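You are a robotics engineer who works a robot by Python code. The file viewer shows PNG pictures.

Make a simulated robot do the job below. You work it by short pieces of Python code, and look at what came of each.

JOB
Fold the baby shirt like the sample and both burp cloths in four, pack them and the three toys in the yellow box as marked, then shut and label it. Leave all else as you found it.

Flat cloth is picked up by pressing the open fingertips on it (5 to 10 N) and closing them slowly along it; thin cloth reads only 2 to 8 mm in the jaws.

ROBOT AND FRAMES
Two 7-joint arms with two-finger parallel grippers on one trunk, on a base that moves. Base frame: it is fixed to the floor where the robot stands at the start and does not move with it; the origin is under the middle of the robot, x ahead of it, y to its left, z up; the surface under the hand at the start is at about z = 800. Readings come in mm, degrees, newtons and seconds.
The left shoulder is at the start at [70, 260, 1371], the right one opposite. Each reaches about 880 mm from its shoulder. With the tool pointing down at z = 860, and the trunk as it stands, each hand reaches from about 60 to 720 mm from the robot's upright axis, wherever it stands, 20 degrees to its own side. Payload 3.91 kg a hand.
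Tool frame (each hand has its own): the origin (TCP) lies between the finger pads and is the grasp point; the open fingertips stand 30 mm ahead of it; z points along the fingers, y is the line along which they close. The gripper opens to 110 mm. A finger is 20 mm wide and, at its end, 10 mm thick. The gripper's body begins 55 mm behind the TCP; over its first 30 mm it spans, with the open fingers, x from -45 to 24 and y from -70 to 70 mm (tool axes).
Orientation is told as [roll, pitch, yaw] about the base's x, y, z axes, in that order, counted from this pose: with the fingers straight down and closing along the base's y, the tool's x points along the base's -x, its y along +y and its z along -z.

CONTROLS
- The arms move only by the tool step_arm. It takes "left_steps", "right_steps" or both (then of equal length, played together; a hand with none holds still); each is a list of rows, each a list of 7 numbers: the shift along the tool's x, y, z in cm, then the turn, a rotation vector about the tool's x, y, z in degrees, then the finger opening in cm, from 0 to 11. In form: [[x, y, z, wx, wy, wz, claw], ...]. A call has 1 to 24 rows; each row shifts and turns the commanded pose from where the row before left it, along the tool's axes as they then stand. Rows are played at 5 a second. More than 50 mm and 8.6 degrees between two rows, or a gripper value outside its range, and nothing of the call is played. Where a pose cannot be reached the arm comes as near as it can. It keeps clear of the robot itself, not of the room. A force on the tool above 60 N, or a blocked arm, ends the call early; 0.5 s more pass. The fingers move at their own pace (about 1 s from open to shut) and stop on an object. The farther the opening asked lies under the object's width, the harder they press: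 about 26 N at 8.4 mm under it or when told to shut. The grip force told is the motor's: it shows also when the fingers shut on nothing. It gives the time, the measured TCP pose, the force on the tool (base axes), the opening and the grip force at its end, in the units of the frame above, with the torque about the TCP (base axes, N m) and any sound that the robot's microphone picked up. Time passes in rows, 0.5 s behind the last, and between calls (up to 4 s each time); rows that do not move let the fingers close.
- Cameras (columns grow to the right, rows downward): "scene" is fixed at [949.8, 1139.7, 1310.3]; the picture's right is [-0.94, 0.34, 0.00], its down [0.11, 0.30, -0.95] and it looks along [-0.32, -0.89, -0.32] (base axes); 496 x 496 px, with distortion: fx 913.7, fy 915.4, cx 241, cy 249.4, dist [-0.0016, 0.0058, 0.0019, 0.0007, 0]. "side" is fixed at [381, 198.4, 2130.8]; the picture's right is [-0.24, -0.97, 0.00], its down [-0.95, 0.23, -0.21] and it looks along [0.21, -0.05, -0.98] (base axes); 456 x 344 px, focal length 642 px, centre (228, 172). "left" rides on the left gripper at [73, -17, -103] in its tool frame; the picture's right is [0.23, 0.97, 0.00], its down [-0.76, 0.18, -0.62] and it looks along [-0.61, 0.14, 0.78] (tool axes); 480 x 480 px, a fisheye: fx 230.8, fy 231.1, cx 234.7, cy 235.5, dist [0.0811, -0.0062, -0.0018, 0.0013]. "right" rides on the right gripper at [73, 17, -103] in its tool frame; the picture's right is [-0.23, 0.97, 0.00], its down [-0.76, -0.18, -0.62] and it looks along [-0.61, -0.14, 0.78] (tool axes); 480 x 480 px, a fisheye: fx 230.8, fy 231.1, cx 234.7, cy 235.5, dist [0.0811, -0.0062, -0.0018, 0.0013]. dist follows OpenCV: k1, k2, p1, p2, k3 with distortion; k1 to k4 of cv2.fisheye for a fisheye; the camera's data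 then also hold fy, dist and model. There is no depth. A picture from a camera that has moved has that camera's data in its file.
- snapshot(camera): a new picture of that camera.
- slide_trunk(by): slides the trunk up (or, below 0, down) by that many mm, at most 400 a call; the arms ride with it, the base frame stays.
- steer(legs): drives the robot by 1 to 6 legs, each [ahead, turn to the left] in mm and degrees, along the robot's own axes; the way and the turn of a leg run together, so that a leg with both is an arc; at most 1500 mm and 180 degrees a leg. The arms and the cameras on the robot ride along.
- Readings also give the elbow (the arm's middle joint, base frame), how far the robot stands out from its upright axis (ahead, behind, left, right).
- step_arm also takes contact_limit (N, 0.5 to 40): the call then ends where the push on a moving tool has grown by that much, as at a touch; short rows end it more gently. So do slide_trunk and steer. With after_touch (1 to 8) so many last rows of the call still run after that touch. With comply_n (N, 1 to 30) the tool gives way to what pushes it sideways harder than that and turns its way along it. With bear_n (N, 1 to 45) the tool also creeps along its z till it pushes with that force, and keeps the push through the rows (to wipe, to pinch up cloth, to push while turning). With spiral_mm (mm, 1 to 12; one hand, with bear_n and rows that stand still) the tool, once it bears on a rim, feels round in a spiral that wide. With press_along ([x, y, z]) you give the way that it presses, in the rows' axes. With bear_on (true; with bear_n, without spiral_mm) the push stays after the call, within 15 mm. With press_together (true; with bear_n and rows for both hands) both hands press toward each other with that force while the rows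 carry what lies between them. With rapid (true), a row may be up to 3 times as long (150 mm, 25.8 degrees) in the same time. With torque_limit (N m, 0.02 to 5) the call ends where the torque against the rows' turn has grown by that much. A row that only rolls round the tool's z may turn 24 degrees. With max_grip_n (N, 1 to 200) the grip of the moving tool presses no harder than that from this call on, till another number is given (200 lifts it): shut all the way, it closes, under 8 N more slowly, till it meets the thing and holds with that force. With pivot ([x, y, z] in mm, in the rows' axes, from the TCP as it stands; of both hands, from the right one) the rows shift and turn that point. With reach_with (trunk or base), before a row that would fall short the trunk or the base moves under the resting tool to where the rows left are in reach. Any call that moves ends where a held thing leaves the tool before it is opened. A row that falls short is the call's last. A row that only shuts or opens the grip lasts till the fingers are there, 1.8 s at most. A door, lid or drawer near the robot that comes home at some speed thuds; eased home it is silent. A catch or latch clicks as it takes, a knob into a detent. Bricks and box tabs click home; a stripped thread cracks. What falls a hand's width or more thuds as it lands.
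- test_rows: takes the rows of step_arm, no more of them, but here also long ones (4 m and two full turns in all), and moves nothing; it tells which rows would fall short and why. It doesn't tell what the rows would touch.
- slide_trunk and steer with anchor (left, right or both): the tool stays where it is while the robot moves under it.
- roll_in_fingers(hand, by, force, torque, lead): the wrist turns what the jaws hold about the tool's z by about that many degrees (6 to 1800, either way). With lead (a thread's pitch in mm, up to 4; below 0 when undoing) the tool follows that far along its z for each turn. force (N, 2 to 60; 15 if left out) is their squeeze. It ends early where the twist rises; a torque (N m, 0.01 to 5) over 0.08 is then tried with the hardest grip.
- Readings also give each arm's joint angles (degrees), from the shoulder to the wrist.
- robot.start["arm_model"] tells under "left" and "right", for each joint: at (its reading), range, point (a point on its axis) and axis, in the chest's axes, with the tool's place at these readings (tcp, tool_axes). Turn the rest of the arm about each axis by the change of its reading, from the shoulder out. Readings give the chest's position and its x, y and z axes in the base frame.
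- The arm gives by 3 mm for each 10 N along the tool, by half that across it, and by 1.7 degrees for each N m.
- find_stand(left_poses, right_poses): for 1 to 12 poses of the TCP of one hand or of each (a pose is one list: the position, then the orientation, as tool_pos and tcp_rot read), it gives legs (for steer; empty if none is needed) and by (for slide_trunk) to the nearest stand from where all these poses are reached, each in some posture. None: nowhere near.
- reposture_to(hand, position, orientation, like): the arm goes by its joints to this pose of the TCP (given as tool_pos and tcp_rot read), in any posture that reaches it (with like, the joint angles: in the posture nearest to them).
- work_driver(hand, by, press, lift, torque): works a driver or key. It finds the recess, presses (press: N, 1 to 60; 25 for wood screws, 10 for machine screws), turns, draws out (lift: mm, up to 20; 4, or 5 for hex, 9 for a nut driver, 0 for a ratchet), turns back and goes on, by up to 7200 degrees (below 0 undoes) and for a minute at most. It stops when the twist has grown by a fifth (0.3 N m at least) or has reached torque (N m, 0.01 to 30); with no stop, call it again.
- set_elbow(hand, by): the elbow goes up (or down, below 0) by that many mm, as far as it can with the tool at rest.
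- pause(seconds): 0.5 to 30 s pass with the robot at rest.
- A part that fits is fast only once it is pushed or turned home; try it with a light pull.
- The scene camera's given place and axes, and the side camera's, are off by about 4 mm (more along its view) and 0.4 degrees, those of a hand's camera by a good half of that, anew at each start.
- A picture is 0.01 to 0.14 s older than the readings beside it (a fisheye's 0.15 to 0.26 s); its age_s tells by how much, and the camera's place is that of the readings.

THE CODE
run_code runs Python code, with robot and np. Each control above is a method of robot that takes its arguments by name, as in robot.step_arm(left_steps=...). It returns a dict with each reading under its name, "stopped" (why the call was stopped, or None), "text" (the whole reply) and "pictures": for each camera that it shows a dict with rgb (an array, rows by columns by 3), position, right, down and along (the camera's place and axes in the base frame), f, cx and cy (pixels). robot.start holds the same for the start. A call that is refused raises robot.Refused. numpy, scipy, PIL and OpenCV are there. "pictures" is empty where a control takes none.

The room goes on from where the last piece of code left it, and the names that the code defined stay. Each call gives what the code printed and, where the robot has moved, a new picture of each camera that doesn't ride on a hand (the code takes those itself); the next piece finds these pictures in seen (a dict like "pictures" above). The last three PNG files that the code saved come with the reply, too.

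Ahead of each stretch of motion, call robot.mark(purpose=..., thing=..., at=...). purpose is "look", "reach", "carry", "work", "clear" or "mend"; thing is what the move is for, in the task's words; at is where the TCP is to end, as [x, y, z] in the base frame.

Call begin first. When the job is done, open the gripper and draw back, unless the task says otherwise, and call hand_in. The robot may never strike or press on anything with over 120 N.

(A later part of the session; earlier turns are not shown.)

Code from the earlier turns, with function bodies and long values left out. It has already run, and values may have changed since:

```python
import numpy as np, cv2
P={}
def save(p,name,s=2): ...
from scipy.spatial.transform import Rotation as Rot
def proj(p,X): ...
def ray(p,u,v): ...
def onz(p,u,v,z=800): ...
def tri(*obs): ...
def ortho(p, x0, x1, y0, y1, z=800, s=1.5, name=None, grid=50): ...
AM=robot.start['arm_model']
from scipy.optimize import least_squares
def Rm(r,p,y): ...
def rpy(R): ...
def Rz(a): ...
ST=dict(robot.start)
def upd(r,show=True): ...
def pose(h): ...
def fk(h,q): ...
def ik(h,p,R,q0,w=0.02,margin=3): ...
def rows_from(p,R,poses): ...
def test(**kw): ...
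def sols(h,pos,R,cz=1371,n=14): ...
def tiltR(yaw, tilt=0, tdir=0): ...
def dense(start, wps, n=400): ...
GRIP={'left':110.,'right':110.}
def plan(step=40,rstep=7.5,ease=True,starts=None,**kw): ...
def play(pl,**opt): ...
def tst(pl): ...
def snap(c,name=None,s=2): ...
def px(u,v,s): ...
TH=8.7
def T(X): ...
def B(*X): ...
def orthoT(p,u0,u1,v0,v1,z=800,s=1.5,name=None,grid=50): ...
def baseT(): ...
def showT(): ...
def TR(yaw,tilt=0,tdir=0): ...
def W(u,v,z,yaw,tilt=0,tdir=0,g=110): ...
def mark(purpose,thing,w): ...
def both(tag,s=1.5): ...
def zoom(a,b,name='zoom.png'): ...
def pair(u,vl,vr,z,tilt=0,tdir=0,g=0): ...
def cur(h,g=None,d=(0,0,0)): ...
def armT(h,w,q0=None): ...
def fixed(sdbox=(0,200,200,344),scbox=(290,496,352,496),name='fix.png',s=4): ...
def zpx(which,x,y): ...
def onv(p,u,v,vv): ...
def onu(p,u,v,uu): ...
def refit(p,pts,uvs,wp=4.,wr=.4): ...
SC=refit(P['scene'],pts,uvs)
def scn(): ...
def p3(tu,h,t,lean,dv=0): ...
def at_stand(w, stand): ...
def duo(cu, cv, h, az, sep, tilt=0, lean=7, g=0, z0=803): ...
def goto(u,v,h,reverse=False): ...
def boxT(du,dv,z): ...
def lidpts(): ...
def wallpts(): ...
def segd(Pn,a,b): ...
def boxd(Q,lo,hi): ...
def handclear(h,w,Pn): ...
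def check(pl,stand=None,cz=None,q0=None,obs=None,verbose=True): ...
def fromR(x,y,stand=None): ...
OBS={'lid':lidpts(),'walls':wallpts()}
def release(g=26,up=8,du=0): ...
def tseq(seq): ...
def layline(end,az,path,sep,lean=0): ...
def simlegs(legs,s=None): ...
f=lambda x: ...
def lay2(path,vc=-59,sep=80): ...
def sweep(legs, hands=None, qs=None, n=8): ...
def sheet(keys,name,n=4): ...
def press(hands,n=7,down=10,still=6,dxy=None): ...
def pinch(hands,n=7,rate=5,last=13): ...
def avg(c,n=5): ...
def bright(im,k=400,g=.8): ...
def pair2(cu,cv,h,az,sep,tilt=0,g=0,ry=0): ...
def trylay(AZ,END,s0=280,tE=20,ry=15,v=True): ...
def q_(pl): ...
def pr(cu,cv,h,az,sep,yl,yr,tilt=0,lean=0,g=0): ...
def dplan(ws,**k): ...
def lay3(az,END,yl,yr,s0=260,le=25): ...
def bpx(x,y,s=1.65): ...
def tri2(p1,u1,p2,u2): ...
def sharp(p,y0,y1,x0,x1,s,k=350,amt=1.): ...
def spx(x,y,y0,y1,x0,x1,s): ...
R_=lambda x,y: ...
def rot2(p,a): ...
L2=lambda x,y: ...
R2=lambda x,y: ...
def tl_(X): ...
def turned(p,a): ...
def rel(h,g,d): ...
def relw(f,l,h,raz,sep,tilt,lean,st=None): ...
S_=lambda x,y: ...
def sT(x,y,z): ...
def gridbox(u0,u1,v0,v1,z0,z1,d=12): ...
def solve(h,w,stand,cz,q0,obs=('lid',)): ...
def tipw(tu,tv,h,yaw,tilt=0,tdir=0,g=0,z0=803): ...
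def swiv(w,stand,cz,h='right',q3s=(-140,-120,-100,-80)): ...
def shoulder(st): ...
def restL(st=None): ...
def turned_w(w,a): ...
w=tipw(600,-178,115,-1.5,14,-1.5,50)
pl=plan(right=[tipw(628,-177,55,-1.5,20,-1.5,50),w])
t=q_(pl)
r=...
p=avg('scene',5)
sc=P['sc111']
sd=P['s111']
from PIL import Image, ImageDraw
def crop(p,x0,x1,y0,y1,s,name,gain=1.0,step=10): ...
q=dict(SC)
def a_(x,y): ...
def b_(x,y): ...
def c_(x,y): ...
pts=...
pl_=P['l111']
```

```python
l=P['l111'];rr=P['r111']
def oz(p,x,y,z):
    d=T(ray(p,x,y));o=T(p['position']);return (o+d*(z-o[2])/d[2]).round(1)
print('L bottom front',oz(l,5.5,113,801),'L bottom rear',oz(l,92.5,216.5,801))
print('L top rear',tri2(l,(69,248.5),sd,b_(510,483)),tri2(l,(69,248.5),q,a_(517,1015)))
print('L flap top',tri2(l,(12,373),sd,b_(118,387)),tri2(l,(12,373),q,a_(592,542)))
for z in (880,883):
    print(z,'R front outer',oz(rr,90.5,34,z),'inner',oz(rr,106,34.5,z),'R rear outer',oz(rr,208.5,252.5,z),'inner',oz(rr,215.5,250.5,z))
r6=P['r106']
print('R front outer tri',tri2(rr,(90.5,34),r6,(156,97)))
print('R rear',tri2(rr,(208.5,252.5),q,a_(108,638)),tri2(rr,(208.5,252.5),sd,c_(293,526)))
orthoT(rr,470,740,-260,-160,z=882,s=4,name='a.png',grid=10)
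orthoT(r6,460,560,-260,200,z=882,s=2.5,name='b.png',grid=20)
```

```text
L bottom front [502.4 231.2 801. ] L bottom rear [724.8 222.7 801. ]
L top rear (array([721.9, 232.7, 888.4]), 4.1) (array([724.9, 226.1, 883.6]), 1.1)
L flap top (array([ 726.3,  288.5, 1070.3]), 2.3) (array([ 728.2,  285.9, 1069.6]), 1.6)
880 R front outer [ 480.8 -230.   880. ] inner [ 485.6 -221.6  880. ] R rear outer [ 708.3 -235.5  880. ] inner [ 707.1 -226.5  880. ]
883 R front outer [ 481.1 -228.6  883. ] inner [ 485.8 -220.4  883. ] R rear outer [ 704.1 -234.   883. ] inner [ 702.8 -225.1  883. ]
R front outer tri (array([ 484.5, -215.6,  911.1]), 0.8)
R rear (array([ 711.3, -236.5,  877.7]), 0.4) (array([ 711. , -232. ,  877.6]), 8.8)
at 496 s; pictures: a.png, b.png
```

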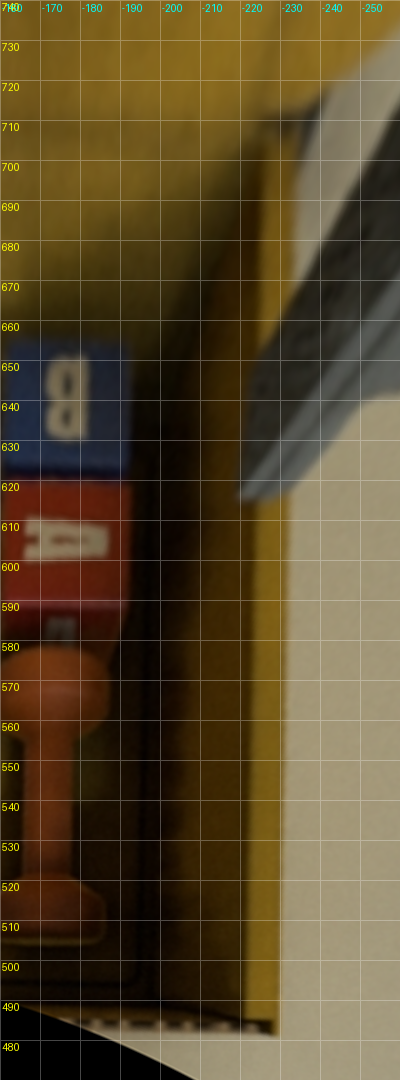

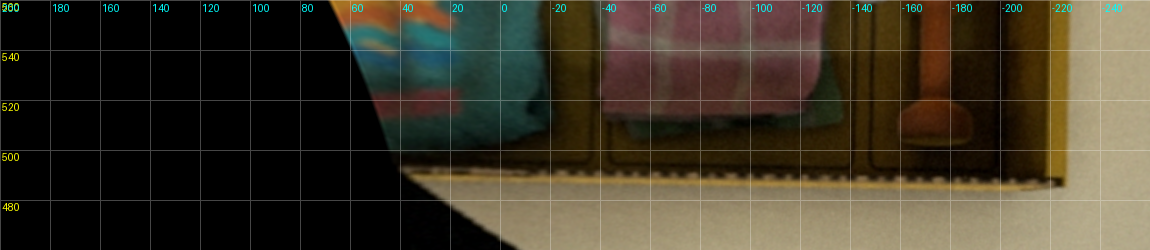

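```python
for h in('left','right'): print(h,AM[h]['range'])
J=fk('right',np.array(ST['right_joint angles']))[2];print(J.round(),np.linalg.norm(np.diff(J,axis=0),axis=1).round(),np.linalg.norm(fk('right',np.array(ST['right_joint angles']))[0]-J[5]))
crop(avg('scene',8),0,100,235,355,9,'a.png',1.8)
save(P['r95'],'b.png',2)
print({k:v for k,v in ST.items() if 'stand' in k or 'out' in k or 'trunk' in k})
```

```text
left [[-66.0, 170.0], [-23.0, 147.0], [-147.0, 147.0], [2.0, 144.0], [-84.0, 84.0], [-115.0, 115.0], [-172.0, 172.0]]
right [[-66.0, 170.0], [-23.0, 147.0], [-147.0, 147.0], [2.0, 144.0], [-84.0, 84.0], [-115.0, 115.0], [-172.0, 172.0]]
[[  70. -188.    0.]
 [  70. -260.   -0.]
 [ 178. -271.  -32.]
 [ 430. -268. -120.]
 [ 346.  -59. -186.]
 [ 313.  -68. -256.]
 [ 324.  -61. -309.]] [ 72. 113. 267. 234.  78.  55.] 190.00007664018725
{'trunk travel left (down, up)': [-897.0, 43.0], 'stands out': [510.0, 280.0, 680.0, 340.0], "left joints allow a turn about the tool's z of": [250.0, -90.0], "right joints allow a turn about the tool's z of": [0.0, -350.0]}
at 496 s; pictures: a.png, b.png
```

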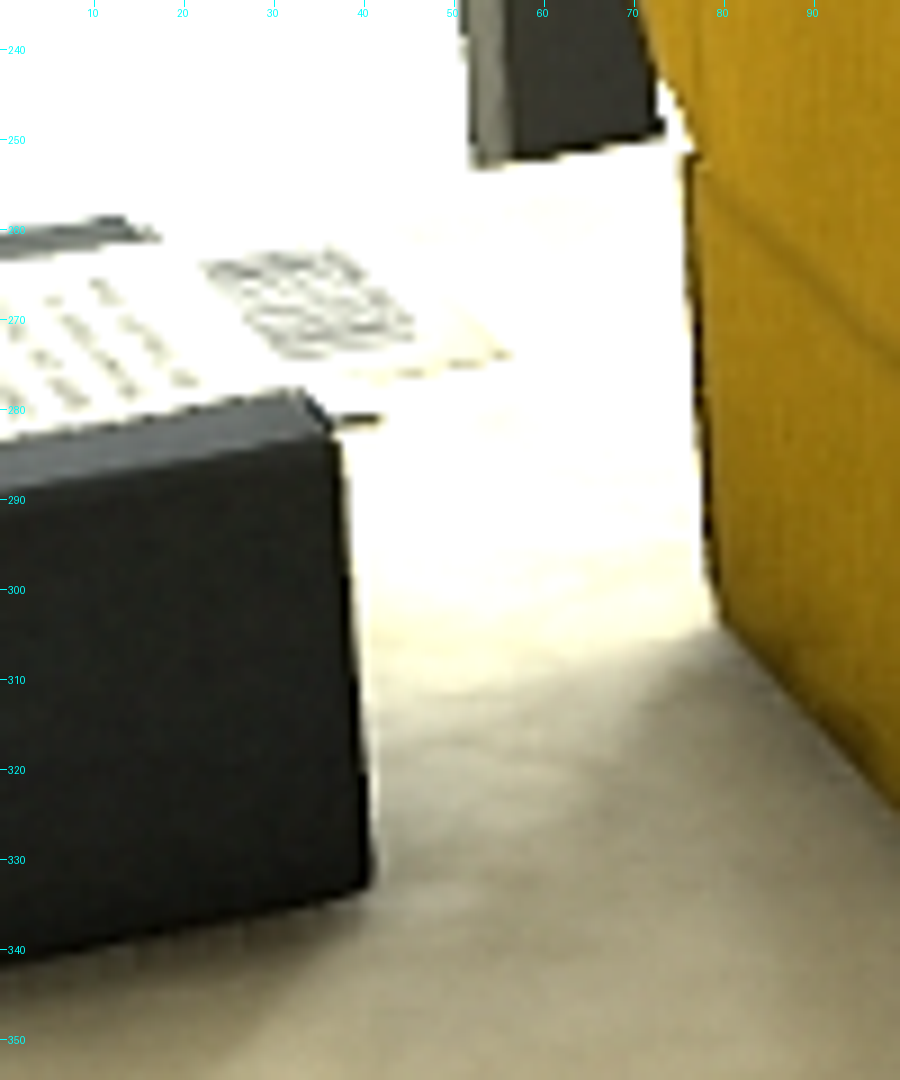

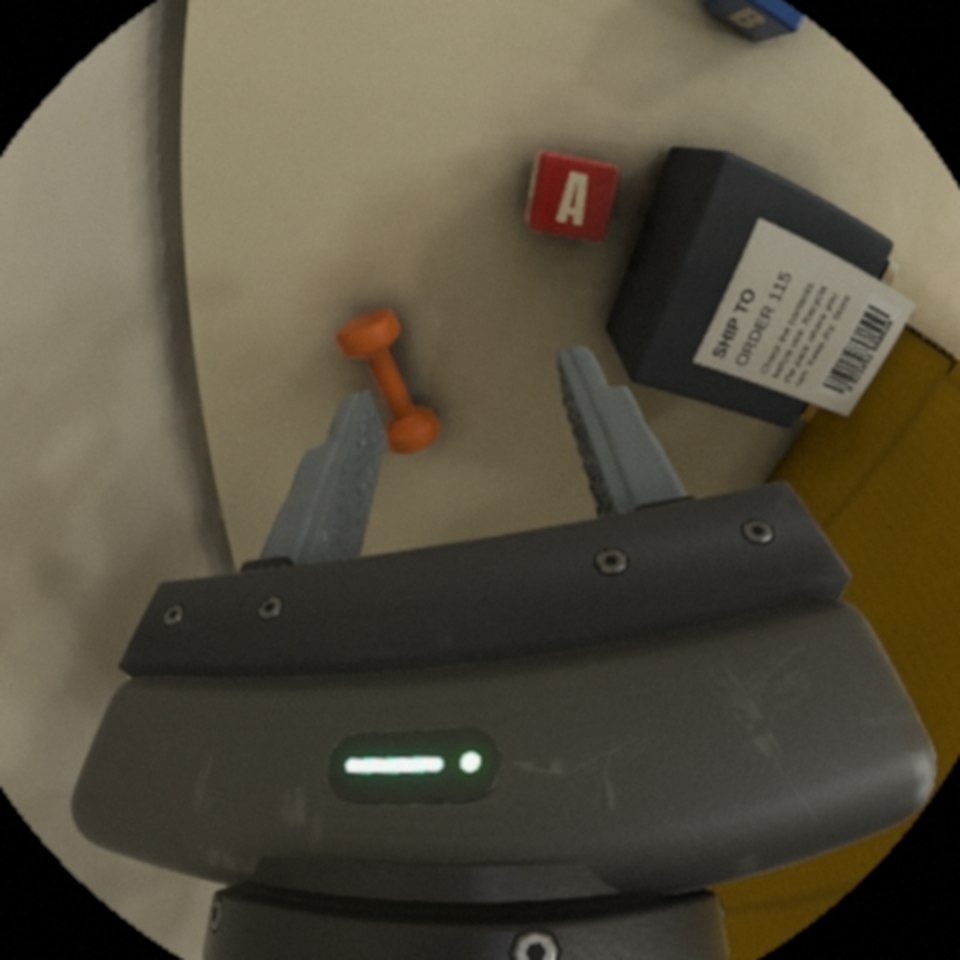

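```python
r95=P['r95']
print('label near-left',tri2(q,(56.3,274),r95,(424.5,208)), 'lip',tri2(q,(42.2,281),r95,(403.5,211)),'body',tri2(q,(35.5,281.5),r95,(395,212)))
for nm,xy in dict(nl=(424.5,208),nr=(456.5,152),fl=(347,180),fr=(379,109)).items(): print(nm,oz(r95,*xy,870))
for nm,xy in dict(nl=(56.3,274),lip=(42.2,281),body=(35.5,281.5)).items(): print(nm,oz(q,*xy,870))
orthoT(r95,730,930,-300,-120,z=870,s=4,name='a.png',grid=10)
# box frame
BY=-1.6;H0=np.array([716.5,-4.5,882.])
# outline of the left flap in the lid's plane
n=Rz(BY)@np.array([1.,0,0])
def onlid(p,x,y):
    d=T(ray(p,x,y));o=T(p['position']);X=o+d*((H0+2*n-o)@n)/(d@n);return (Rz(-BY)@(X-H0)).round(1)
for xy in [(505,1005),(520,1011),(535,1000),(553,972),(573,915),(590,835),(592,542),(500,417),(497,393),(492,392),(490,230),(470,168),(420,143)]: print(xy,onlid(q,*a_(*xy)))
for xy in [(530,470),(470,489),(400,495),(300,492),(224,486),(118,387),(402,258),(403,238),(418,232),(378,163)]: print(xy,onlid(sd,*b_(*xy)))
```

```text
label near-left (array([ 761.5, -170.9,  874.1]), 0.5) lip (array([ 786. , -157.3,  872.4]), 0.6) body (array([ 797.1, -153.1,  874.2]), 2.5)
nl [ 756.6 -169.5  870. ]
nr [ 760.6 -245.6  870. ]
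fl [ 873.9 -169.8  870. ]
fr [ 874.5 -246.6  870. ]
nl [ 758.5 -181.2  870. ]
lip [ 783.9 -163.9  870. ]
body [ 792.5 -166.4  870. ]
(505, 1005) [  2.  221.6   0.7]
(520, 1011) [  2.  233.7   3.9]
(535, 1000) [  2.  245.5  13.3]
(553, 972) [  2.  259.3  29.6]
(573, 915) [  2.  274.1  56.3]
(590, 835) [  2.  286.1  88.8]
(592, 542) [  2.  287.1 185.6]
(500, 417) [  2.  221.9 209.8]
(497, 393) [  2.  219.8 217.2]
(492, 392) [  2.  216.  216.7]
(490, 230) [  2.  215.6 269.2]
(470, 168) [  2.  200.9 286.7]
(420, 143) [  2.  161.3 289.2]
(530, 470) [  2.  232.8  -9.5]
(470, 489) [  2.  248.1  -6.5]
(400, 495) [  2.  263.   12.2]
(300, 492) [  2.  281.3  48.3]
(224, 486) [  2.  293.8  77.4]
(118, 387) [  2.  293.7 183. ]
(402, 258) [  2.  226.7 200.4]
(403, 238) [  2.  224.  213.7]
(418, 232) [  2.  220.6 214. ]
(378, 163) [  2.  219.1 267. ]
at 496 s; pictures: a.png
```

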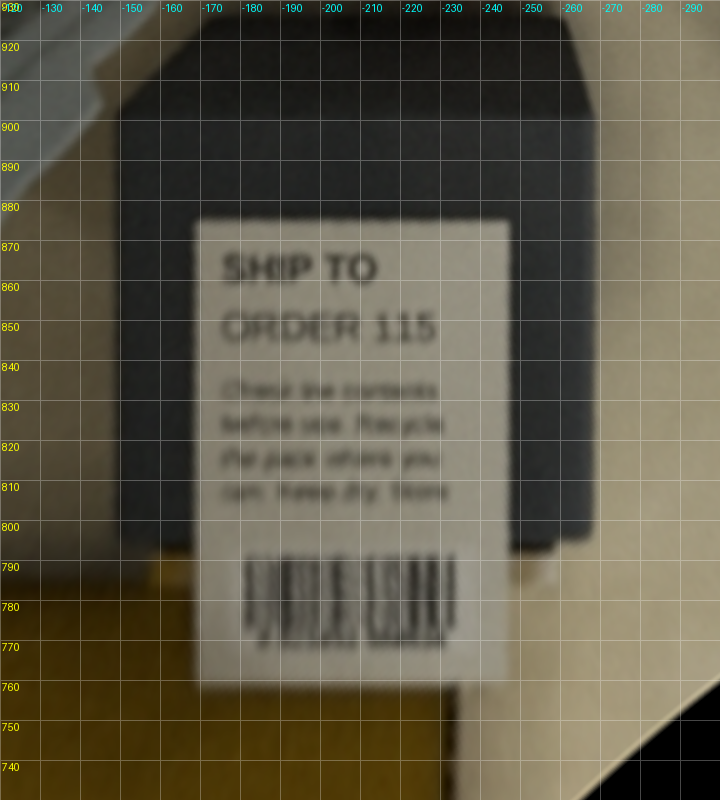

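```python
H0=np.array([716.5,-4.5,882.]);BY=-1.6;SL=217.;BD=219.
def axes():
    Q=Rz(BY);return Q@np.array([-1.,0,0]),Q@np.array([0,1.,0]),np.array([0,0,1.])
cs=lambda a:(np.cos(np.radians(a)),np.sin(np.radians(a)))
def lidax(th):
    A,Bv,Z=axes();c,s=cs(th);return c*A+s*Z,s*A-c*Z
def frame(tipT,z,x,g):
    z=z/np.linalg.norm(z);x=x-z*(x@z);x/=np.linalg.norm(x);R=Rz(TH)@np.c_[x,np.cross(z,x),z]
    return (B(*tipT)-30*R[:,2],R,g)
def dustw(sg,th,ph,g,beta=15,s0=157,d0=46,back=0):
    A,Bv,Z=axes();es,en=lidax(th);c,s=cs(ph);ed=c*sg*Bv+s*en;cb,sb=cs(beta)
    bk=cb*es+sb*ed;return frame(H0+sg*BD*Bv+s0*es+d0*ed+back*bk,-bk,ed,g)
def tuckw(sg,th,ps,g,dl=10,l0=38,b0=193,back=0,cam=-1):
    A,Bv,Z=axes();es,en=lidax(th);c,s=cs(ps);et=c*es+s*en;cb,sb=cs(dl)
    bk=cb*sg*Bv+sb*et;return frame(H0+SL*es+l0*et+sg*b0*Bv+back*bk,-bk,cam*et,g)
def stage1(sg,beta=15): 
    return [dustw(sg,90,0,30,beta,back=60)]+[dustw(sg,90,p,3,beta) for p in(0,33,66,97)]+[dustw(sg,t,97,3,beta) for t in(70,50,30)]
def qs(h,ws,st,cz,q0):
    c=B(st[0],st[1],cz);Rb=Rz(st[2]+TH);q=np.array(q0,float);out=[]
    for w in ws:
        q,e=ik(h,Rb.T@(w[0]-c),Rb.T@w[1],q,margin=2);out.append((q.round().astype(int).tolist(),round(e)))
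    return out
for st in [(100,0,-1.6),(150,0,-1.6),(200,0,-1.6),(170,70,-1.6)]:
    print(st)
    for h,sg in(('left',1),('right',-1)):
        ws=stage1(sg)
        pre=[tipw(*fromR(400,sg*250,st),220,st[2]-sg*60,0,0,30)]
        t=robot.test_rows(**{h+'_steps':rows_from(*pose(h),[at_stand(w,st) for w in pre+ws])})['text'];print('  ',h,t[:330])
```

```text
(100, 0, -1.6)
   left left hand would fall short: row 7, 8, 9 (row 7: joint 5, 7 at its end (1 is at the shoulder); short by 33.0 mm and 10.0 degrees; another posture of the arm reaches the last pose; with reach_with the robot looks for a place from which the rows are in reach)
   right right hand would fall short: row 7, 8, 9 (row 7: joint 5, 7 at its end (1 is at the shoulder); short by 46.0 mm and 14.0 degrees; another posture of the arm reaches the last pose; with reach_with the robot looks for a place from which the rows are in reach)
(150, 0, -1.6)
   left left hand would fall short: row 7, 8, 9 (row 7: joint 5, 7 at its end (1 is at the shoulder); short by 67.0 mm and 20.0 degrees; another posture of the arm reaches the last pose; with reach_with the robot looks for a place from which the rows are in reach)
   right right hand would fall short: row 6, 7, 8, 9 (row 6: joint 5, 7 at its end (1 is at the shoulder); short by 5.0 mm and 4.0 degrees; another posture of the arm reaches the last pose; with reach_with the robot looks for a place from which the rows are in reach)
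(200, 0, -1.6)
   left left hand would fall short: row 6, 7, 8, 9 (row 6: joint 5, 7 at its end (1 is at the shoulder); short by 10.0 mm and 10.0 degrees; another posture of the arm reaches the last pose; with reach_with the robot looks for a place from which the rows are in reach)
   right right hand would fall short: row 6, 7, 8, 9 (row 6: joint 5, 7 at its end (1 is at the shoulder); short by 12.0 mm and 13.0 degrees; another posture of the arm reaches the last pose; with reach_with the robot looks for a place from which the rows are in reach)
(170, 70, -1.6)
   left left hand would fall short: row 6, 7, 8, 9 (row 6: joint 5, 7 at its end (1 is at the shoulder); short by 11.0 mm and 12.0 degrees; another posture of the arm reaches the last pose; with reach_with the robot looks for a place from which the rows are in reach)
   right right hand would fall short: row 7, 8, 9 (row 7: joint 5, 7 at its end (1 is at the shoulder); short by 65.0 mm and 19.0 degrees; another posture of the arm reaches the last pose; with reach_with the robot looks for a place from which the rows are in reach)
at 496 s; pictures: scene, side
```

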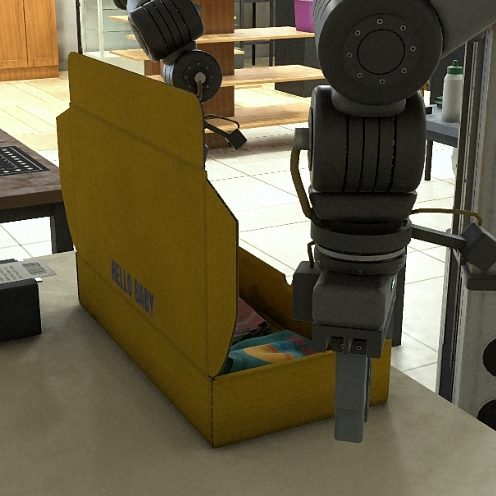

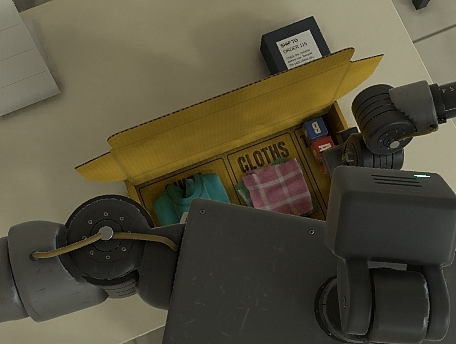

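```python
def dustw(sg,th,ph,g,beta=30,s0=157,d0=44,back=0,cam=-1):
    A,Bv,Z=axes();es,en=lidax(th);c,s=cs(ph);ed=c*sg*Bv+s*en;cb,sb=cs(beta)
    bk=cb*es+sb*ed;return frame(H0+sg*BD*Bv+s0*es+d0*ed+back*bk,-bk,cam*ed,g)
def stage1(sg,beta=30,cam=-1): 
    return [dustw(sg,90,0,30,beta,back=60,cam=cam)]+[dustw(sg,90,p,3,beta,cam=cam) for p in(0,33,66,97)]+[dustw(sg,t,97,3,beta,cam=cam) for t in(70,50,30)]
def dz(w,d): return (w[0]+[0,0,d],w[1],w[2])
for st in [(50,0,-1.6),(120,20,-1.6),(190,20,-1.6)]:
  for dzz in (0,-100):
    print(st,dzz)
    for h,sg in(('left',1),('right',-1)):
      for cam in(1,-1):
        ws=stage1(sg,15 if cam>0 else 30,cam)
        pre=[tipw(*fromR(400,sg*300,st),220,st[2]-sg*y,0,0,30) for y in ((60,) if cam>0 else (80,160,230))]
        t=robot.test_rows(**{h+'_steps':rows_from(*pose(h),[dz(at_stand(w,st),-dzz) for w in pre+ws])})['text'];print('  ',h,cam,t[:150])
```

```text
(50, 0, -1.6) 0
   left 1 left hand would fall short: row 9 (row 9: joint 3, 7 at its end (1 is at the shoulder); short by 62.0 mm and 18.0 degrees; another posture of the arm 
   left -1 left hand would fall short: row 11 (row 11: the arm would meet the robot's body; short by 63.0 mm and 18.0 degrees; another posture of the arm reaches
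   right 1 right hand would fall short: row 9 (row 9: joint 3, 7 at its end (1 is at the shoulder); short by 40.0 mm and 12.0 degrees; another posture of the arm
   right -1 right hand would fall short: row 10, 11 (row 10: the arm would meet the robot's body; short by 7.0 mm and 2.0 degrees; another posture of the arm reac
(50, 0, -1.6) -100
   left 1 left hand would fall short: row 2, 3, 4, 5, 6, 7, 8, 9 (row 2: joint 1, 2 at its end (1 is at the shoulder); short by 59.0 mm and 7.0 degrees; another
   left -1 left hand would fall short: row 4, 5, 6, 8, 9, 10, 11 (row 4: joint 1, 2 at its end (1 is at the shoulder); short by 21.0 mm and 4.0 degrees; another 
   right 1 right hand would fall short: row 7, 8, 9 (row 7: joint 5, 7 at its end (1 is at the shoulder); short by 35.0 mm and 10.0 degrees; another posture of t
   right -1 right hand would fall short: row 10, 11 (row 10: joint 3, 5 at its end (1 is at the shoulder); short by 44.0 mm and 14.0 degrees; another posture of t
(120, 20, -1.6) 0
   left 1 left hand would fall short: row 7, 8, 9 (row 7: joint 5, 7 at its end (1 is at the shoulder); short by 57.0 mm and 16.0 degrees; another posture of th
   left -1 left hand would fall short: row 9, 10, 11 (row 9: joint 3, 5 at its end (1 is at the shoulder); short by 7.0 mm and 2.0 degrees; another posture of th
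   right 1 right hand would fall short: row 7, 8, 9 (row 7: joint 5, 7 at its end (1 is at the shoulder); short by 52.0 mm and 15.0 degrees; another posture of t
   right -1 right hand would fall short: row 9, 10, 11 (row 9: joint 3, 5 at its end (1 is at the shoulder); short by 7.0 mm and 2.0 degrees; another posture of t
(120, 20, -1.6) -100
   left 1 left hand would fall short: row 3, 6, 7, 8, 9 (row 3: joint 1, 2 at its end (1 is at the shoulder); short by 21.0 mm and 0.0 degrees; another posture 
   left -1 left hand would fall short: row 8, 9, 10, 11 (row 8: joint 1, 2 at its end (1 is at the shoulder); short by 16.0 mm and 15.0 degrees; another posture 
   right 1 right hand would fall short: row 7, 8, 9 (row 7: joint 5, 7 at its end (1 is at the shoulder); short by 68.0 mm and 20.0 degrees; another posture of t
   right -1 right hand would fall short: row 10, 11 (row 10: joint 3, 5 at its end (1 is at the shoulder); short by 69.0 mm and 20.0 degrees; another posture of t
(190, 20, -1.6) 0
   left 1 left hand would fall short: row 6, 7, 8, 9 (row 6: joint 5, 7 at its end (1 is at the shoulder); short by 10.0 mm and 10.0 degrees; another posture of
   left -1 left hand would fall short: row 9, 10, 11 (row 9: joint 3, 5 at its end (1 is at the shoulder); short by 33.0 mm and 10.0 degrees; another posture of 
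   right 1 right hand would fall short: row 6, 7, 8, 9 (row 6: joint 5, 7 at its end (1 is at the shoulder); short by 8.0 mm and 8.0 degrees; another posture of 
   right -1 right hand would fall short: row 9, 10, 11 (row 9: joint 3, 5 at its end (1 is at the shoulder); short by 34.0 mm and 10.0 degrees; another posture of
(190, 20, -1.6) -100
   left 1 left hand would fall short: row 6, 7, 8, 9 (row 6: joint 1, 2, 7 at its end (1 is at the shoulder); short by 15.0 mm and 15.0 degrees; another posture
   left -1 left hand would fall short: row 8, 9, 10, 11 (row 8: joint 1, 2 at its end (1 is at the shoulder); short by 17.0 mm and 16.0 degrees; the last pose is
   right 1 right hand would fall short: row 6, 7, 8, 9 (row 6: joint 5, 7 at its end (1 is at the shoulder); short by 12.0 mm and 13.0 degrees; another posture o
   right -1 right hand would fall short: row 9, 10, 11 (row 9: joint 4 at its end (1 is at the shoulder); short by 49.0 mm and 14.0 degrees; the last pose is in r
at 496 s; pictures: scene, side
```

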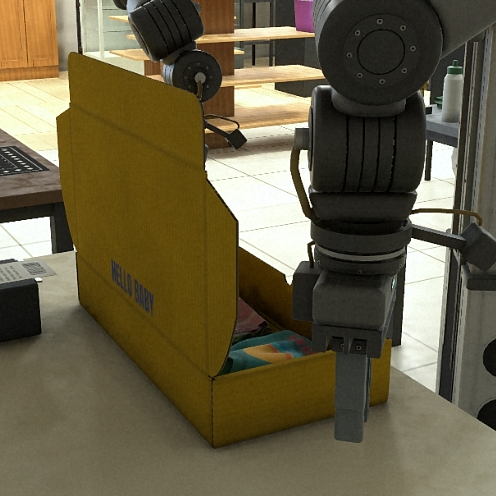

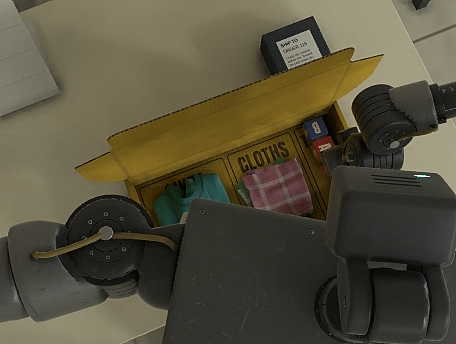

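```python
def tr(h,ws,st,dzz=0): return robot.test_rows(**{h+'_steps':rows_from(*pose(h),[dz(at_stand(w,st),-dzz) for w in ws])})['text']
for st in [(10,15,-1.6),(40,15,-1.6),(70,15,-1.6)]:
  for dzz in (0,40):
   for beta in (8,15):
    print(st,dzz,beta)
    for h,sg in(('left',1),('right',-1)):
        ws=[tipw(*fromR(400,sg*300,st),220,st[2]-sg*60,0,0,30),dustw(sg,90,0,30,beta,d0=50,back=60,cam=1)]+[dustw(sg,90,p,3,beta,d0=50,cam=1) for p in(0,33,66,100)]+[dustw(sg,t,95,3,beta,d0=50,cam=1) for t in(70,60,50,45,40,35)]
        print('  ',h,tr(h,ws,st,dzz)[:130])
```

```text
(10, 15, -1.6) 0 8
   left every row is in reach
   right every row is in reach
(10, 15, -1.6) 0 15
   left every row is in reach
   right right hand would fall short: row 11 (row 11: joint 3, 5 at its end (1 is at the shoulder); short by 9.0 mm and 3.0 degrees; anothe
(10, 15, -1.6) 40 8
   left every row is in reach
   right every row is in reach
(10, 15, -1.6) 40 15
   left every row is in reach
   right every row is in reach
(40, 15, -1.6) 0 8
   left left hand would fall short: row 11, 12 (row 11: joint 3, 7 at its end (1 is at the shoulder); short by 9.0 mm and 3.0 degrees; ano
   right right hand would fall short: row 11, 12 (row 11: joint 3, 7 at its end (1 is at the shoulder); short by 9.0 mm and 3.0 degrees; an
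(40, 15, -1.6) 0 15
   left left hand would fall short: row 10, 11, 12 (row 10: joint 3, 7 at its end (1 is at the shoulder); short by 7.0 mm and 2.0 degrees;
   right right hand would fall short: row 10, 11, 12 (row 10: joint 3, 7 at its end (1 is at the shoulder); short by 6.0 mm and 2.0 degrees
(40, 15, -1.6) 40 8
   left every row is in reach
   right every row is in reach
(40, 15, -1.6) 40 15
   left left hand would fall short: row 9 (row 9: joint 3 at its end (1 is at the shoulder); short by 5.0 mm and 2.0 degrees; another post
   right right hand would fall short: row 9 (row 9: joint 3 at its end (1 is at the shoulder); short by 5.0 mm and 2.0 degrees; another pos
(70, 15, -1.6) 0 8
   left left hand would fall short: row 11, 12 (row 11: joint 3, 7 at its end (1 is at the shoulder); short by 6.0 mm and 2.0 degrees; ano
   right right hand would fall short: row 11, 12 (row 11: joint 3, 7 at its end (1 is at the shoulder); short by 7.0 mm and 2.0 degrees; an
(70, 15, -1.6) 0 15
   left left hand would fall short: row 11, 12 (row 11: joint 3, 7 at its end (1 is at the shoulder); short by 18.0 mm and 5.0 degrees; an
   right right hand would fall short: row 11, 12 (row 11: joint 3, 7 at its end (1 is at the shoulder); short by 18.0 mm and 5.0 degrees; a
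(70, 15, -1.6) 40 8
   left left hand would fall short: row 10 (row 10: joint 3 at its end (1 is at the shoulder); short by 12.0 mm and 4.0 degrees; another p
   right right hand would fall short: row 10 (row 10: joint 3 at its end (1 is at the shoulder); short by 13.0 mm and 4.0 degrees; another 
(70, 15, -1.6) 40 15
   left left hand would fall short: row 10, 11, 12 (row 10: joint 3, 7 at its end (1 is at the shoulder); short by 18.0 mm and 5.0 degrees
   right right hand would fall short: row 10, 11, 12 (row 10: joint 3, 7 at its end (1 is at the shoulder); short by 18.0 mm and 5.0 degree
at 496 s; pictures: scene, side
```

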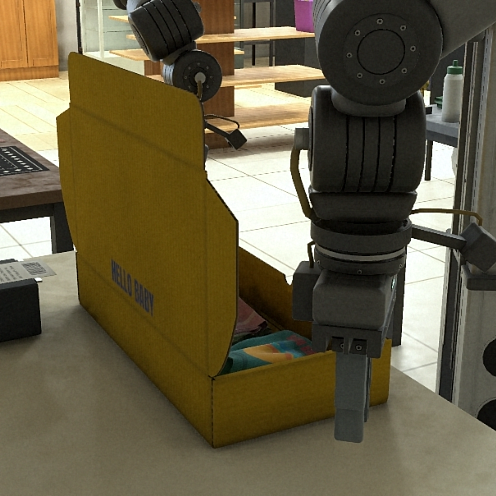

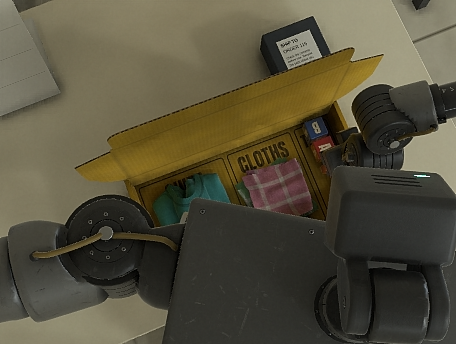

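```python
def scan(h,w,st,cz,q3s=range(-145,1,15)):
    c=B(st[0],st[1],cz);Rb=Rz(st[2]+TH);p=Rb.T@(w[0]-c);R=Rb.T@w[1];rg=np.array(AM[h]['range']);out=[];idx=[0,1,3,4,5,6]
    for q3 in q3s:
        best=None
        for x0 in ([70,20,60,-40,-30,120],[60,20,70,40,40,0],[60,20,70,-40,60,-100],[60,20,70,40,-60,100]):
            def f(x):
                a,B_,_=fk(h,np.r_[x[:2],q3,x[2:]]);return np.r_[a-p,Rot.from_matrix(B_@R.T).as_rotvec()*300]
            s=least_squares(f,x0,bounds=(rg[idx,0],rg[idx,1]),max_nfev=30)
            if np.linalg.norm(s.fun)<1.5: best=np.r_[s.x[:2],q3,s.x[2:]];break
        if best is not None: out.append(best.round().astype(int).tolist())
    return out
st=(15,0,-1.6)
for th,ph in((90,0),(90,100),(70,95),(55,95),(45,95),(35,95)):
    print(th,ph,scan('right',dustw(-1,th,ph,3,10,d0=50,cam=1),st,1400,range(-145,-40,15)))
```

```text
90 0 [[95, 10, -145, 43, -40, 47, 53], [88, 6, -130, 23, -64, 44, 28]]
90 100 [[100, 13, -130, 74, -53, 9, 165], [94, 16, -115, 71, -64, 2, 157], [87, 18, -100, 68, -74, -7, 150], [81, 18, -85, 64, -82, -17, 145]]
70 95 [[97, 22, -130, 103, -46, -31, 172], [89, 27, -115, 102, -57, -35, 166], [80, 30, -100, 101, -66, -40, 161], [71, 31, -85, 100, -74, -44, 156], [62, 30, -70, 99, -83, -50, 152]]
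55 95 [[86, 24, -130, 111, -42, -61, 171], [77, 31, -115, 111, -45, -64, 159], [67, 35, -100, 111, -47, -67, 147], [57, 37, -85, 111, -46, -70, 135], [45, 37, -70, 111, -41, -72, 119], [32, 35, -55, 112, -29, -74, 95]]
45 95 [[82, 23, -145, 111, 3, -77, 141], [65, 32, -130, 110, 44, -74, 85], [54, 35, -115, 109, 51, -71, 66], [43, 36, -100, 109, 52, -68, 53], [33, 35, -85, 109, 51, -65, 43], [23, 32, -70, 109, 48, -62, 33], [13, 26, -55, 110, 44, -59, 23]]
35 95 [[74, 8, -145, 101, -66, -90, -145], [42, 30, -115, 99, 78, -57, 45], [33, 31, -100, 100, 71, -52, 39], [24, 31, -85, 101, 64, -47, 34], [15, 29, -70, 102, 56, -43, 28], [7, 24, -55, 103, 48, -39, 21]]
at 496 s; pictures: none, as the robot has not moved
```

```python
for st,cz in (((100,0,-1.6),1400),((0,0,-1.6),1330)):
  for cam,beta in((-1,30),(1,10)):
    print(st,cz,'cam',cam)
    for th,ph in((90,0),(90,50),(90,100),(65,95),(50,95),(35,95)):
        print('  ',th,ph,scan('right',dustw(-1,th,ph,3,beta,d0=46,cam=cam),st,cz,range(-130,51,30)))
```

```text
(100, 0, -1.6) 1400 cam -1
   90 0 [[96, 34, -130, 74, -32, 35, -127], [84, 37, -100, 68, -59, 26, -145], [72, 35, -70, 60, -79, 10, -158]]
   90 50 [[99, 42, -130, 106, -27, -12, -72], [82, 48, -100, 105, -46, -16, -80], [64, 47, -70, 103, -63, -22, -87], [48, 39, -40, 101, -82, -30, -93], [26, -14, 20, 107, 10, -111, 115]]
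   90 100 [[101, 18, -130, 111, -57, -32, 9], [83, 27, -100, 108, -80, -40, 2], [20, 1, -10, 112, -23, -104, -139], [24, -19, 20, 109, -76, -111, -119]]
   65 95 [[77, 32, -130, 125, -12, -88, -41], [61, 36, -100, 124, -52, -90, -26], [2, 11, -40, 124, 64, -59, 158], [-9, -14, -10, 124, 33, -56, 147]]
   50 95 [[66, 22, -130, 117, -50, -111, 2], [6, 28, -70, 115, 72, -35, -172], [-21, -7, -10, 118, 14, -26, 171]]
   35 95 [[1, 25, -70, 97, 71, -8, -158], [-15, 15, -40, 100, 44, 1, -168]]
(100, 0, -1.6) 1400 cam 1
   90 0 [[100, 25, -130, 76, -48, 23, 55], [87, 29, -100, 69, -72, 9, 41]]
   90 50 [[103, 28, -130, 95, -46, 4, 116], [87, 34, -100, 91, -69, -5, 106]]
   90 100 [[87, 26, -100, 94, -77, -13, 168]]
   65 95 [[93, 22, -130, 123, -60, -52, -167], [31, 31, -70, 122, 66, -96, 11], [14, 23, -40, 123, 27, -94, 23], [5, 5, -10, 124, -23, -94, 39], [10, -17, 20, 122, -74, -97, 54]]
   50 95 [[75, 32, -130, 125, -19, -86, 147], [58, 35, -100, 124, -64, -87, 167], [15, 27, -70, 123, 83, -66, -6], [-2, 14, -40, 124, 59, -62, -15], [-12, -12, -10, 124, 30, -59, -28]]
   35 95 [[62, 21, -130, 113, -59, -108, -169], [4, 29, -70, 113, 68, -37, 14], [-13, 18, -40, 114, 43, -31, 6], [-23, -5, -10, 115, 12, -27, -5]]
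(0, 0, -1.6) 1330 cam -1
   90 0 [[68, 0, 20, 36, 35, -110, 49]]
   90 50 [[106, 33, -130, 87, -30, 6, -71], [91, 38, -100, 84, -51, -1, -84], [76, 37, -70, 80, -69, -12, -95], [43, -11, 20, 88, 6, -109, 123], [52, -18, 50, 83, -55, -113, 159]]
   90 100 [[108, 16, -130, 92, -52, -14, -5], [93, 23, -100, 88, -73, -26, -16], [44, -14, 20, 87, -80, -113, -110]]
   65 95 [[96, 20, -130, 115, -58, -64, 9], [78, 31, -100, 115, -69, -71, -10], [57, 34, -70, 115, -68, -77, -35], [22, 10, -40, 114, 70, -73, 154], [14, -17, -10, 115, 58, -64, 126]]
   50 95 [[82, 22, -130, 115, -50, -93, 1], [24, 28, -70, 113, 69, -52, -170], [-3, -9, -10, 116, 20, -41, 166]]
   35 95 [[68, 17, -130, 101, -64, -115, 19], [15, 26, -70, 101, 67, -24, -160], [-1, 15, -40, 104, 43, -15, -170]]
(0, 0, -1.6) 1330 cam 1
   90 0 [[74, 6, 20, 19, -63, -99, -38]]
   90 50 [[105, 19, -130, 68, -51, 24, 105], [94, 22, -100, 60, -74, 8, 89]]
   90 100 [[106, 12, -130, 72, -56, 17, 163], [94, 16, -100, 64, -79, -1, 148]]
   65 95 [[87, 30, -100, 108, -71, -40, 169], [32, 15, -40, 110, 49, -102, -2], [23, 1, -10, 111, -10, -100, 25], [28, -17, 20, 108, -69, -105, 51]]
   50 95 [[75, 33, -100, 116, -66, -69, 167], [54, 35, -70, 116, -71, -74, 148], [28, 30, -40, 118, -37, -80, 90], [12, -17, -10, 117, 63, -67, -58]]
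   35 95 [[78, 18, -130, 112, -69, -91, -159], [40, 33, -100, 111, 79, -60, 27], [21, 30, -70, 113, 63, -53, 18], [4, 17, -40, 114, 43, -47, 6], [-6, -6, -10, 115, 17, -43, -10]]
at 496 s; pictures: none, as the robot has not moved
```

```python
def dustw(sg,th,ph,g,beta=20,s0=160,d0=46,back=0,cam=1):
    A,Bv,Z=axes();es,en=lidax(th);c,s=cs(ph);ed=c*sg*Bv+s*en;cb,sb=cs(beta)
    bk=cb*es+sb*ed;return frame(H0+sg*BD*Bv+s0*es+d0*ed+back*bk,-bk,cam*ed,g)
def veew(sg,th,b,g=56,s0=150,el=15,yw=0,d=None):
    # fingers point inward; one behind the lid, one on the side flap
    A,Bv,Z=axes();es,en=lidax(th);c,s=cs(el);bk=c*sg*Bv+s*es+np.tan(np.radians(yw))*en
    return frame(H0+sg*b*Bv+s0*es+(g/2-4 if d is None else d)*en,-bk,-es,g)
for st in [(40,10,-1.6),(80,10,-1.6),(120,10,-1.6)]:
  for dzz in (0,-70):
    print(st,dzz)
    for h,sg in(('left',1),('right',-1)):
        ws=[tipw(*fromR(400,sg*300,st),220,st[2]-sg*60,0,0,30),dustw(sg,90,0,30,back=60)]+[dustw(sg,90,p,3) for p in(0,50,100,110,120)]
        print('  ',h,'fold',tr(h,ws,st,dzz)[:130])
        ws=ws[:2]+[veew(sg,90,270,el=25)]+[veew(sg,t,211,el=25) for t in(90,60,30)]
        if sg<0: ws+=[veew(sg,30,260,el=25),tuckw(sg,30,0,20,back=50),tuckw(sg,30,0,3),tuckw(sg,30,50,3),tuckw(sg,28,100,3),tuckw(sg,14,100,3)]
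        print('  ',h,'vee',tr(h,ws,st,dzz)[:130])
```

```text
(40, 10, -1.6) 0
   left fold left hand would fall short: row 7 (row 7: joint 5, 7 at its end (1 is at the shoulder); short by 6.0 mm and 6.0 degrees; another p
   left vee every row is in reach
   right fold right hand would fall short: row 7 (row 7: joint 5, 7 at its end (1 is at the shoulder); short by 7.0 mm and 7.0 degrees; another 
   right vee every row is in reach
(40, 10, -1.6) -70
   left fold left hand would fall short: row 7 (row 7: joint 5, 7 at its end (1 is at the shoulder); short by 11.0 mm and 11.0 degrees; another
   left vee every row is in reach
   right fold right hand would fall short: row 7 (row 7: joint 5, 7 at its end (1 is at the shoulder); short by 12.0 mm and 12.0 degrees; anothe
   right vee every row is in reach
(80, 10, -1.6) 0
   left fold left hand would fall short: row 6, 7 (row 6: joint 5, 7 at its end (1 is at the shoulder); short by 5.0 mm and 5.0 degrees; anothe
   left vee every row is in reach
   right fold right hand would fall short: row 6, 7 (row 6: joint 5, 7 at its end (1 is at the shoulder); short by 6.0 mm and 6.0 degrees; anoth
   right vee every row is in reach
(80, 10, -1.6) -70
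   left fold left hand would fall short: row 6, 7 (row 6: joint 5, 7 at its end (1 is at the shoulder); short by 10.0 mm and 10.0 degrees; anot
   left vee every row is in reach
   right fold right hand would fall short: row 6, 7 (row 6: joint 5, 7 at its end (1 is at the shoulder); short by 10.0 mm and 10.0 degrees; ano
   right vee every row is in reach
(120, 10, -1.6) 0
   left fold left hand would fall short: row 5, 6, 7 (row 5: joint 5, 7 at its end (1 is at the shoulder); short by 3.0 mm and 3.0 degrees; ano
   left vee every row is in reach
   right fold right hand would fall short: row 5, 6, 7 (row 5: joint 5, 7 at its end (1 is at the shoulder); short by 4.0 mm and 4.0 degrees; an
   right vee every row is in reach
(120, 10, -1.6) -70
   left fold left hand would fall short: row 5, 6, 7 (row 5: joint 5, 7 at its end (1 is at the shoulder); short by 7.0 mm and 7.0 degrees; ano
   left vee every row is in reach
   right fold right hand would fall short: row 5, 6, 7 (row 5: joint 5, 7 at its end (1 is at the shoulder); short by 8.0 mm and 7.0 degrees; an
   right vee every row is in reach
at 496 s; pictures: scene, side
```

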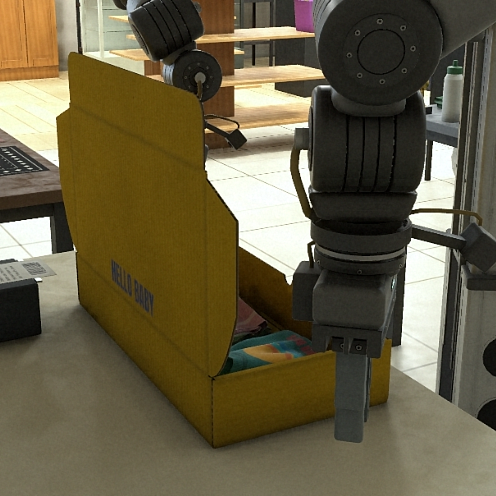

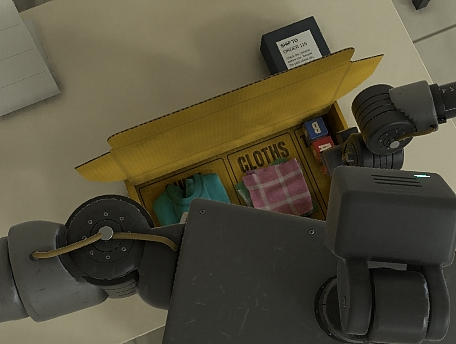

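```python
OBS['lid']=np.array([H0+b*axes()[1]+np.array([0,0,s]) for b in np.arange(-288,289,8) for s in np.arange(0,292,8) if (abs(b)<=218 or s<=212-(abs(b)-219)*.35)])
legs=[[-90,60.],[-212,-27.8]]
print(simlegs(legs));sweep(legs,n=16)
save(np.hstack([robot.start['pictures']['left']['rgb'],robot.start['pictures']['right']['rgb']]),'a.png',1) if 'left' in robot.start['pictures'] else None
print(robot.start['text'][:900])
```

```text
[33.91219711 13.15843877 -1.5       ]
sweep {'left': (172, 'lid', 'body', [320.0, 56.0, -30.0]), 'right': (22, 'lid', 'fore', [260.0, 65.0, 11.0])}
time: 0.0
left_tool_pos: [505.1, 381.1, 959.8]
left_tcp_rot: [-0.1, 0.0, -0.1]
left_force: [0.0, 0.0, 0.0]
left_torque: [0.0, 0.0, 0.0]
left_finger_gap: 110.0
left_grip_force: 0.1
left_joint angles: [78.2, 48.2, -101.2, 91.2, -70.1, -8.2, 132.2]
left_elbow: [338.0, 522.0, 1309.0]
right_tool_pos: [446.8, -97.2, 911.3]
right_tcp_rot: [0.0, 0.0, 0.0]
right_force: [0.0, 0.0, 0.0]
right_torque: [0.0, 0.0, 0.0]
right_finger_gap: 110.0
right_grip_force: 0.1
right_joint angles: [11.7, -4.9, -23.1, 100.4, 0.6, -113.0, 23.1]
right_elbow: [174.0, -216.0, 1009.0]
trunk travel left (down, up): [-881.0, 59.0]
robot x, y, heading: [-0.5, 2.0, 0.1]
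stands out: [570.0, 280.0, 600.0, 320.0]
chest position: [0.2, 0.2, 1371.2]
chest axes: [[1.0, 0.0, -0.0002], [0.0, 1.0, -0.0002], [0.0002, 0.0002, 1.0]]
at 496 s; pictures: a.png
```

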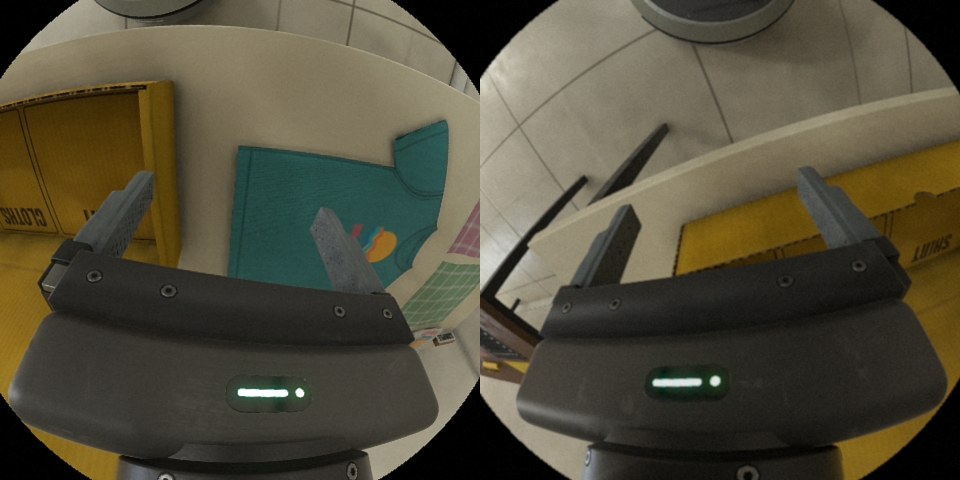

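```python
legs=[[-125,62.],[-180,-29.8]]
print(simlegs(legs));c_min=sweep(legs,n=16)
if c_min>35:
    mark('reach','side flaps of the yellow box lid',dustw(-1,90,0,30))
    r=robot.steer(legs=legs);upd(r,True);showT()
    both('112')
    P['s112']=avg('side',4);P['sc112']=avg('scene',4)
```

```text
[32.71561277 17.05010916 -1.5       ]
sweep {'left': (174, 'lid', 'body', [318.0, 57.0, -30.0]), 'right': (26, 'lid', 'elbow', [206.0, 58.0, 28.0])}
at 496 s; pictures: none, as the robot has not moved
```

```python
legs=[[-170,64.],[-135,-31.8]]
print(simlegs(legs));c_min=sweep(legs,n=16)
if c_min>35:
    mark('reach','side flaps of the yellow box lid',dustw(-1,90,0,30))
    r=robot.steer(legs=legs);upd(r,True);showT()
    both('112')
    P['s112']=avg('side',4);P['sc112']=avg('scene',4)
```

```text
[34.39143934 24.33219786 -1.5       ]
sweep {'left': (177, 'lid', 'body', [316.0, 58.0, -30.0]), 'right': (30, 'lid', 'elbow', [203.0, 74.0, 14.0])}
at 496 s; pictures: none, as the robot has not moved
```

```python
legs=[[-155,63.],[-148,-30.8]]
print(simlegs(legs));c_min=sweep(legs,n=16)
if c_min>25:
    mark('reach','side flaps of the yellow box lid',dustw(-1,90,0,30))
    r=robot.steer(legs=legs);upd(r,True);showT()
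    both('112')
    P['s112']=avg('side',4);P['sc112']=avg('scene',4)
```

```text
[35.56343281 23.21860052 -1.5       ]
sweep {'left': (176, 'lid', 'body', [316.0, 58.0, -30.0]), 'right': (28, 'lid', 'elbow', [204.0, 70.0, 17.0])}
t 500.6 stopped: None base [31.2, 27.5, 6.3] chest [32.6, 31.0, 1387.2]
  left [72.4, 636.6, 994.0] [0.2, 0.0, -3.5] F [0.3, 0.4, -0.1] gap 21.6 0.0 q [82, 118, -119, 120, -55, -14, 77] el [-121.0, 623.0, 1395.0]
  right [386.5, 26.7, 946.4] [0.1, -13.9, 38.4] F [-0.3, -0.3, 0.3] gap 50.4 0.1 q [73, 5, -114, 118, -72, -40, 169] el [489.0, -187.0, 1267.1]
baseT [35.  22.5 -2.4] chest z 1387.2
  T left [167.9 618.3 994. ] [  0.2   0.  -12.2] elbow [ -25.  634. 1395.]
  T right [386.1 -32.1 946.4] [  0.1 -13.9  29.7] elbow [ 455. -259. 1267.]
at 501 s; pictures: scene, side, both.png
```

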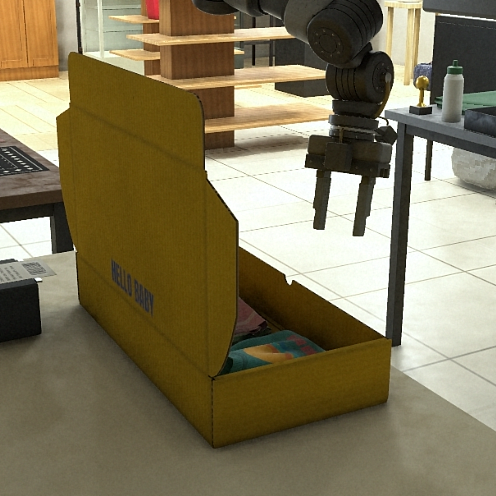

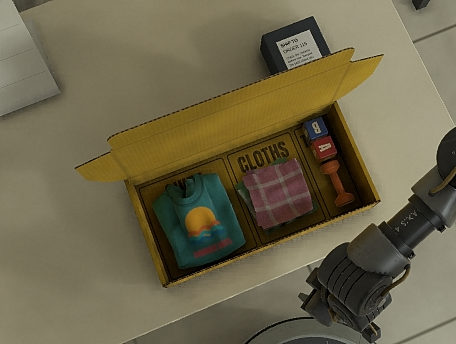

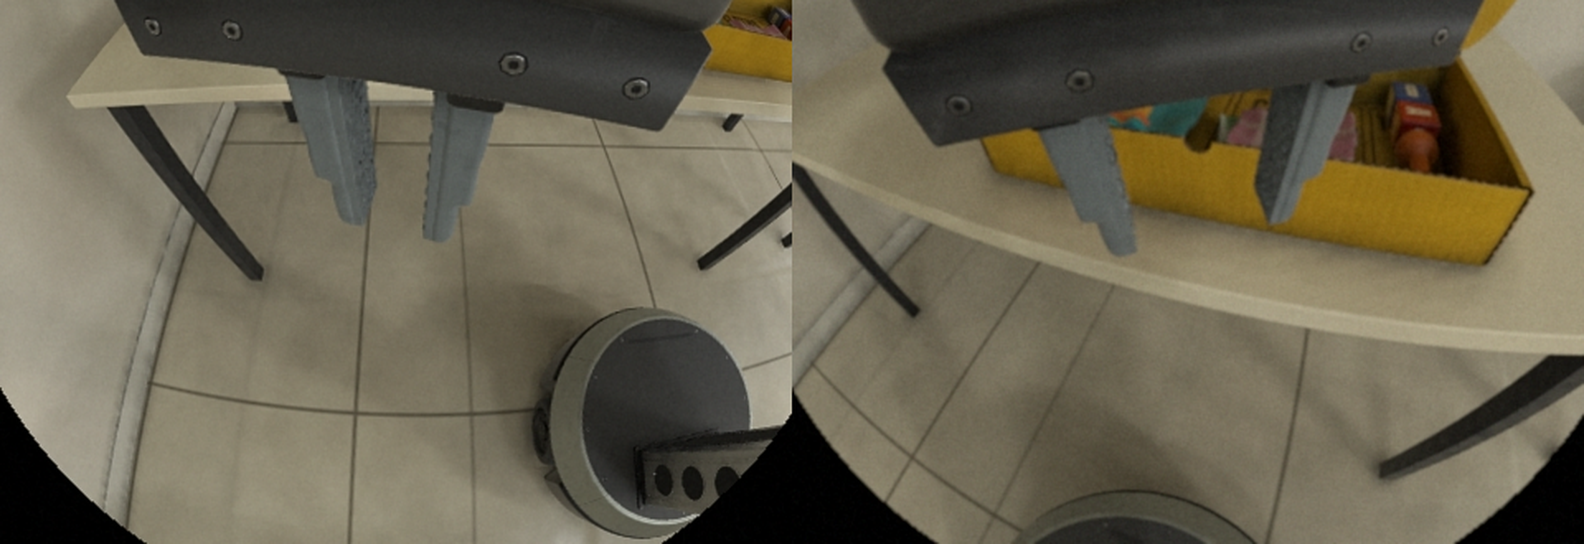

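```python
ps=avg('side',10);P['s113']=ps
p2=dict(ps);p2['rgb']=np.clip(ps['rgb']*1.6,0,255).astype(np.uint8)
orthoT(p2,470,740,-260,260,z=812,s=2.6,name='o.png',grid=50)
crop(avg('scene',8),200,400,270,420,6,'a.png',1.9,20)
```

```text
at 501 s; pictures: o.png, a.png
```

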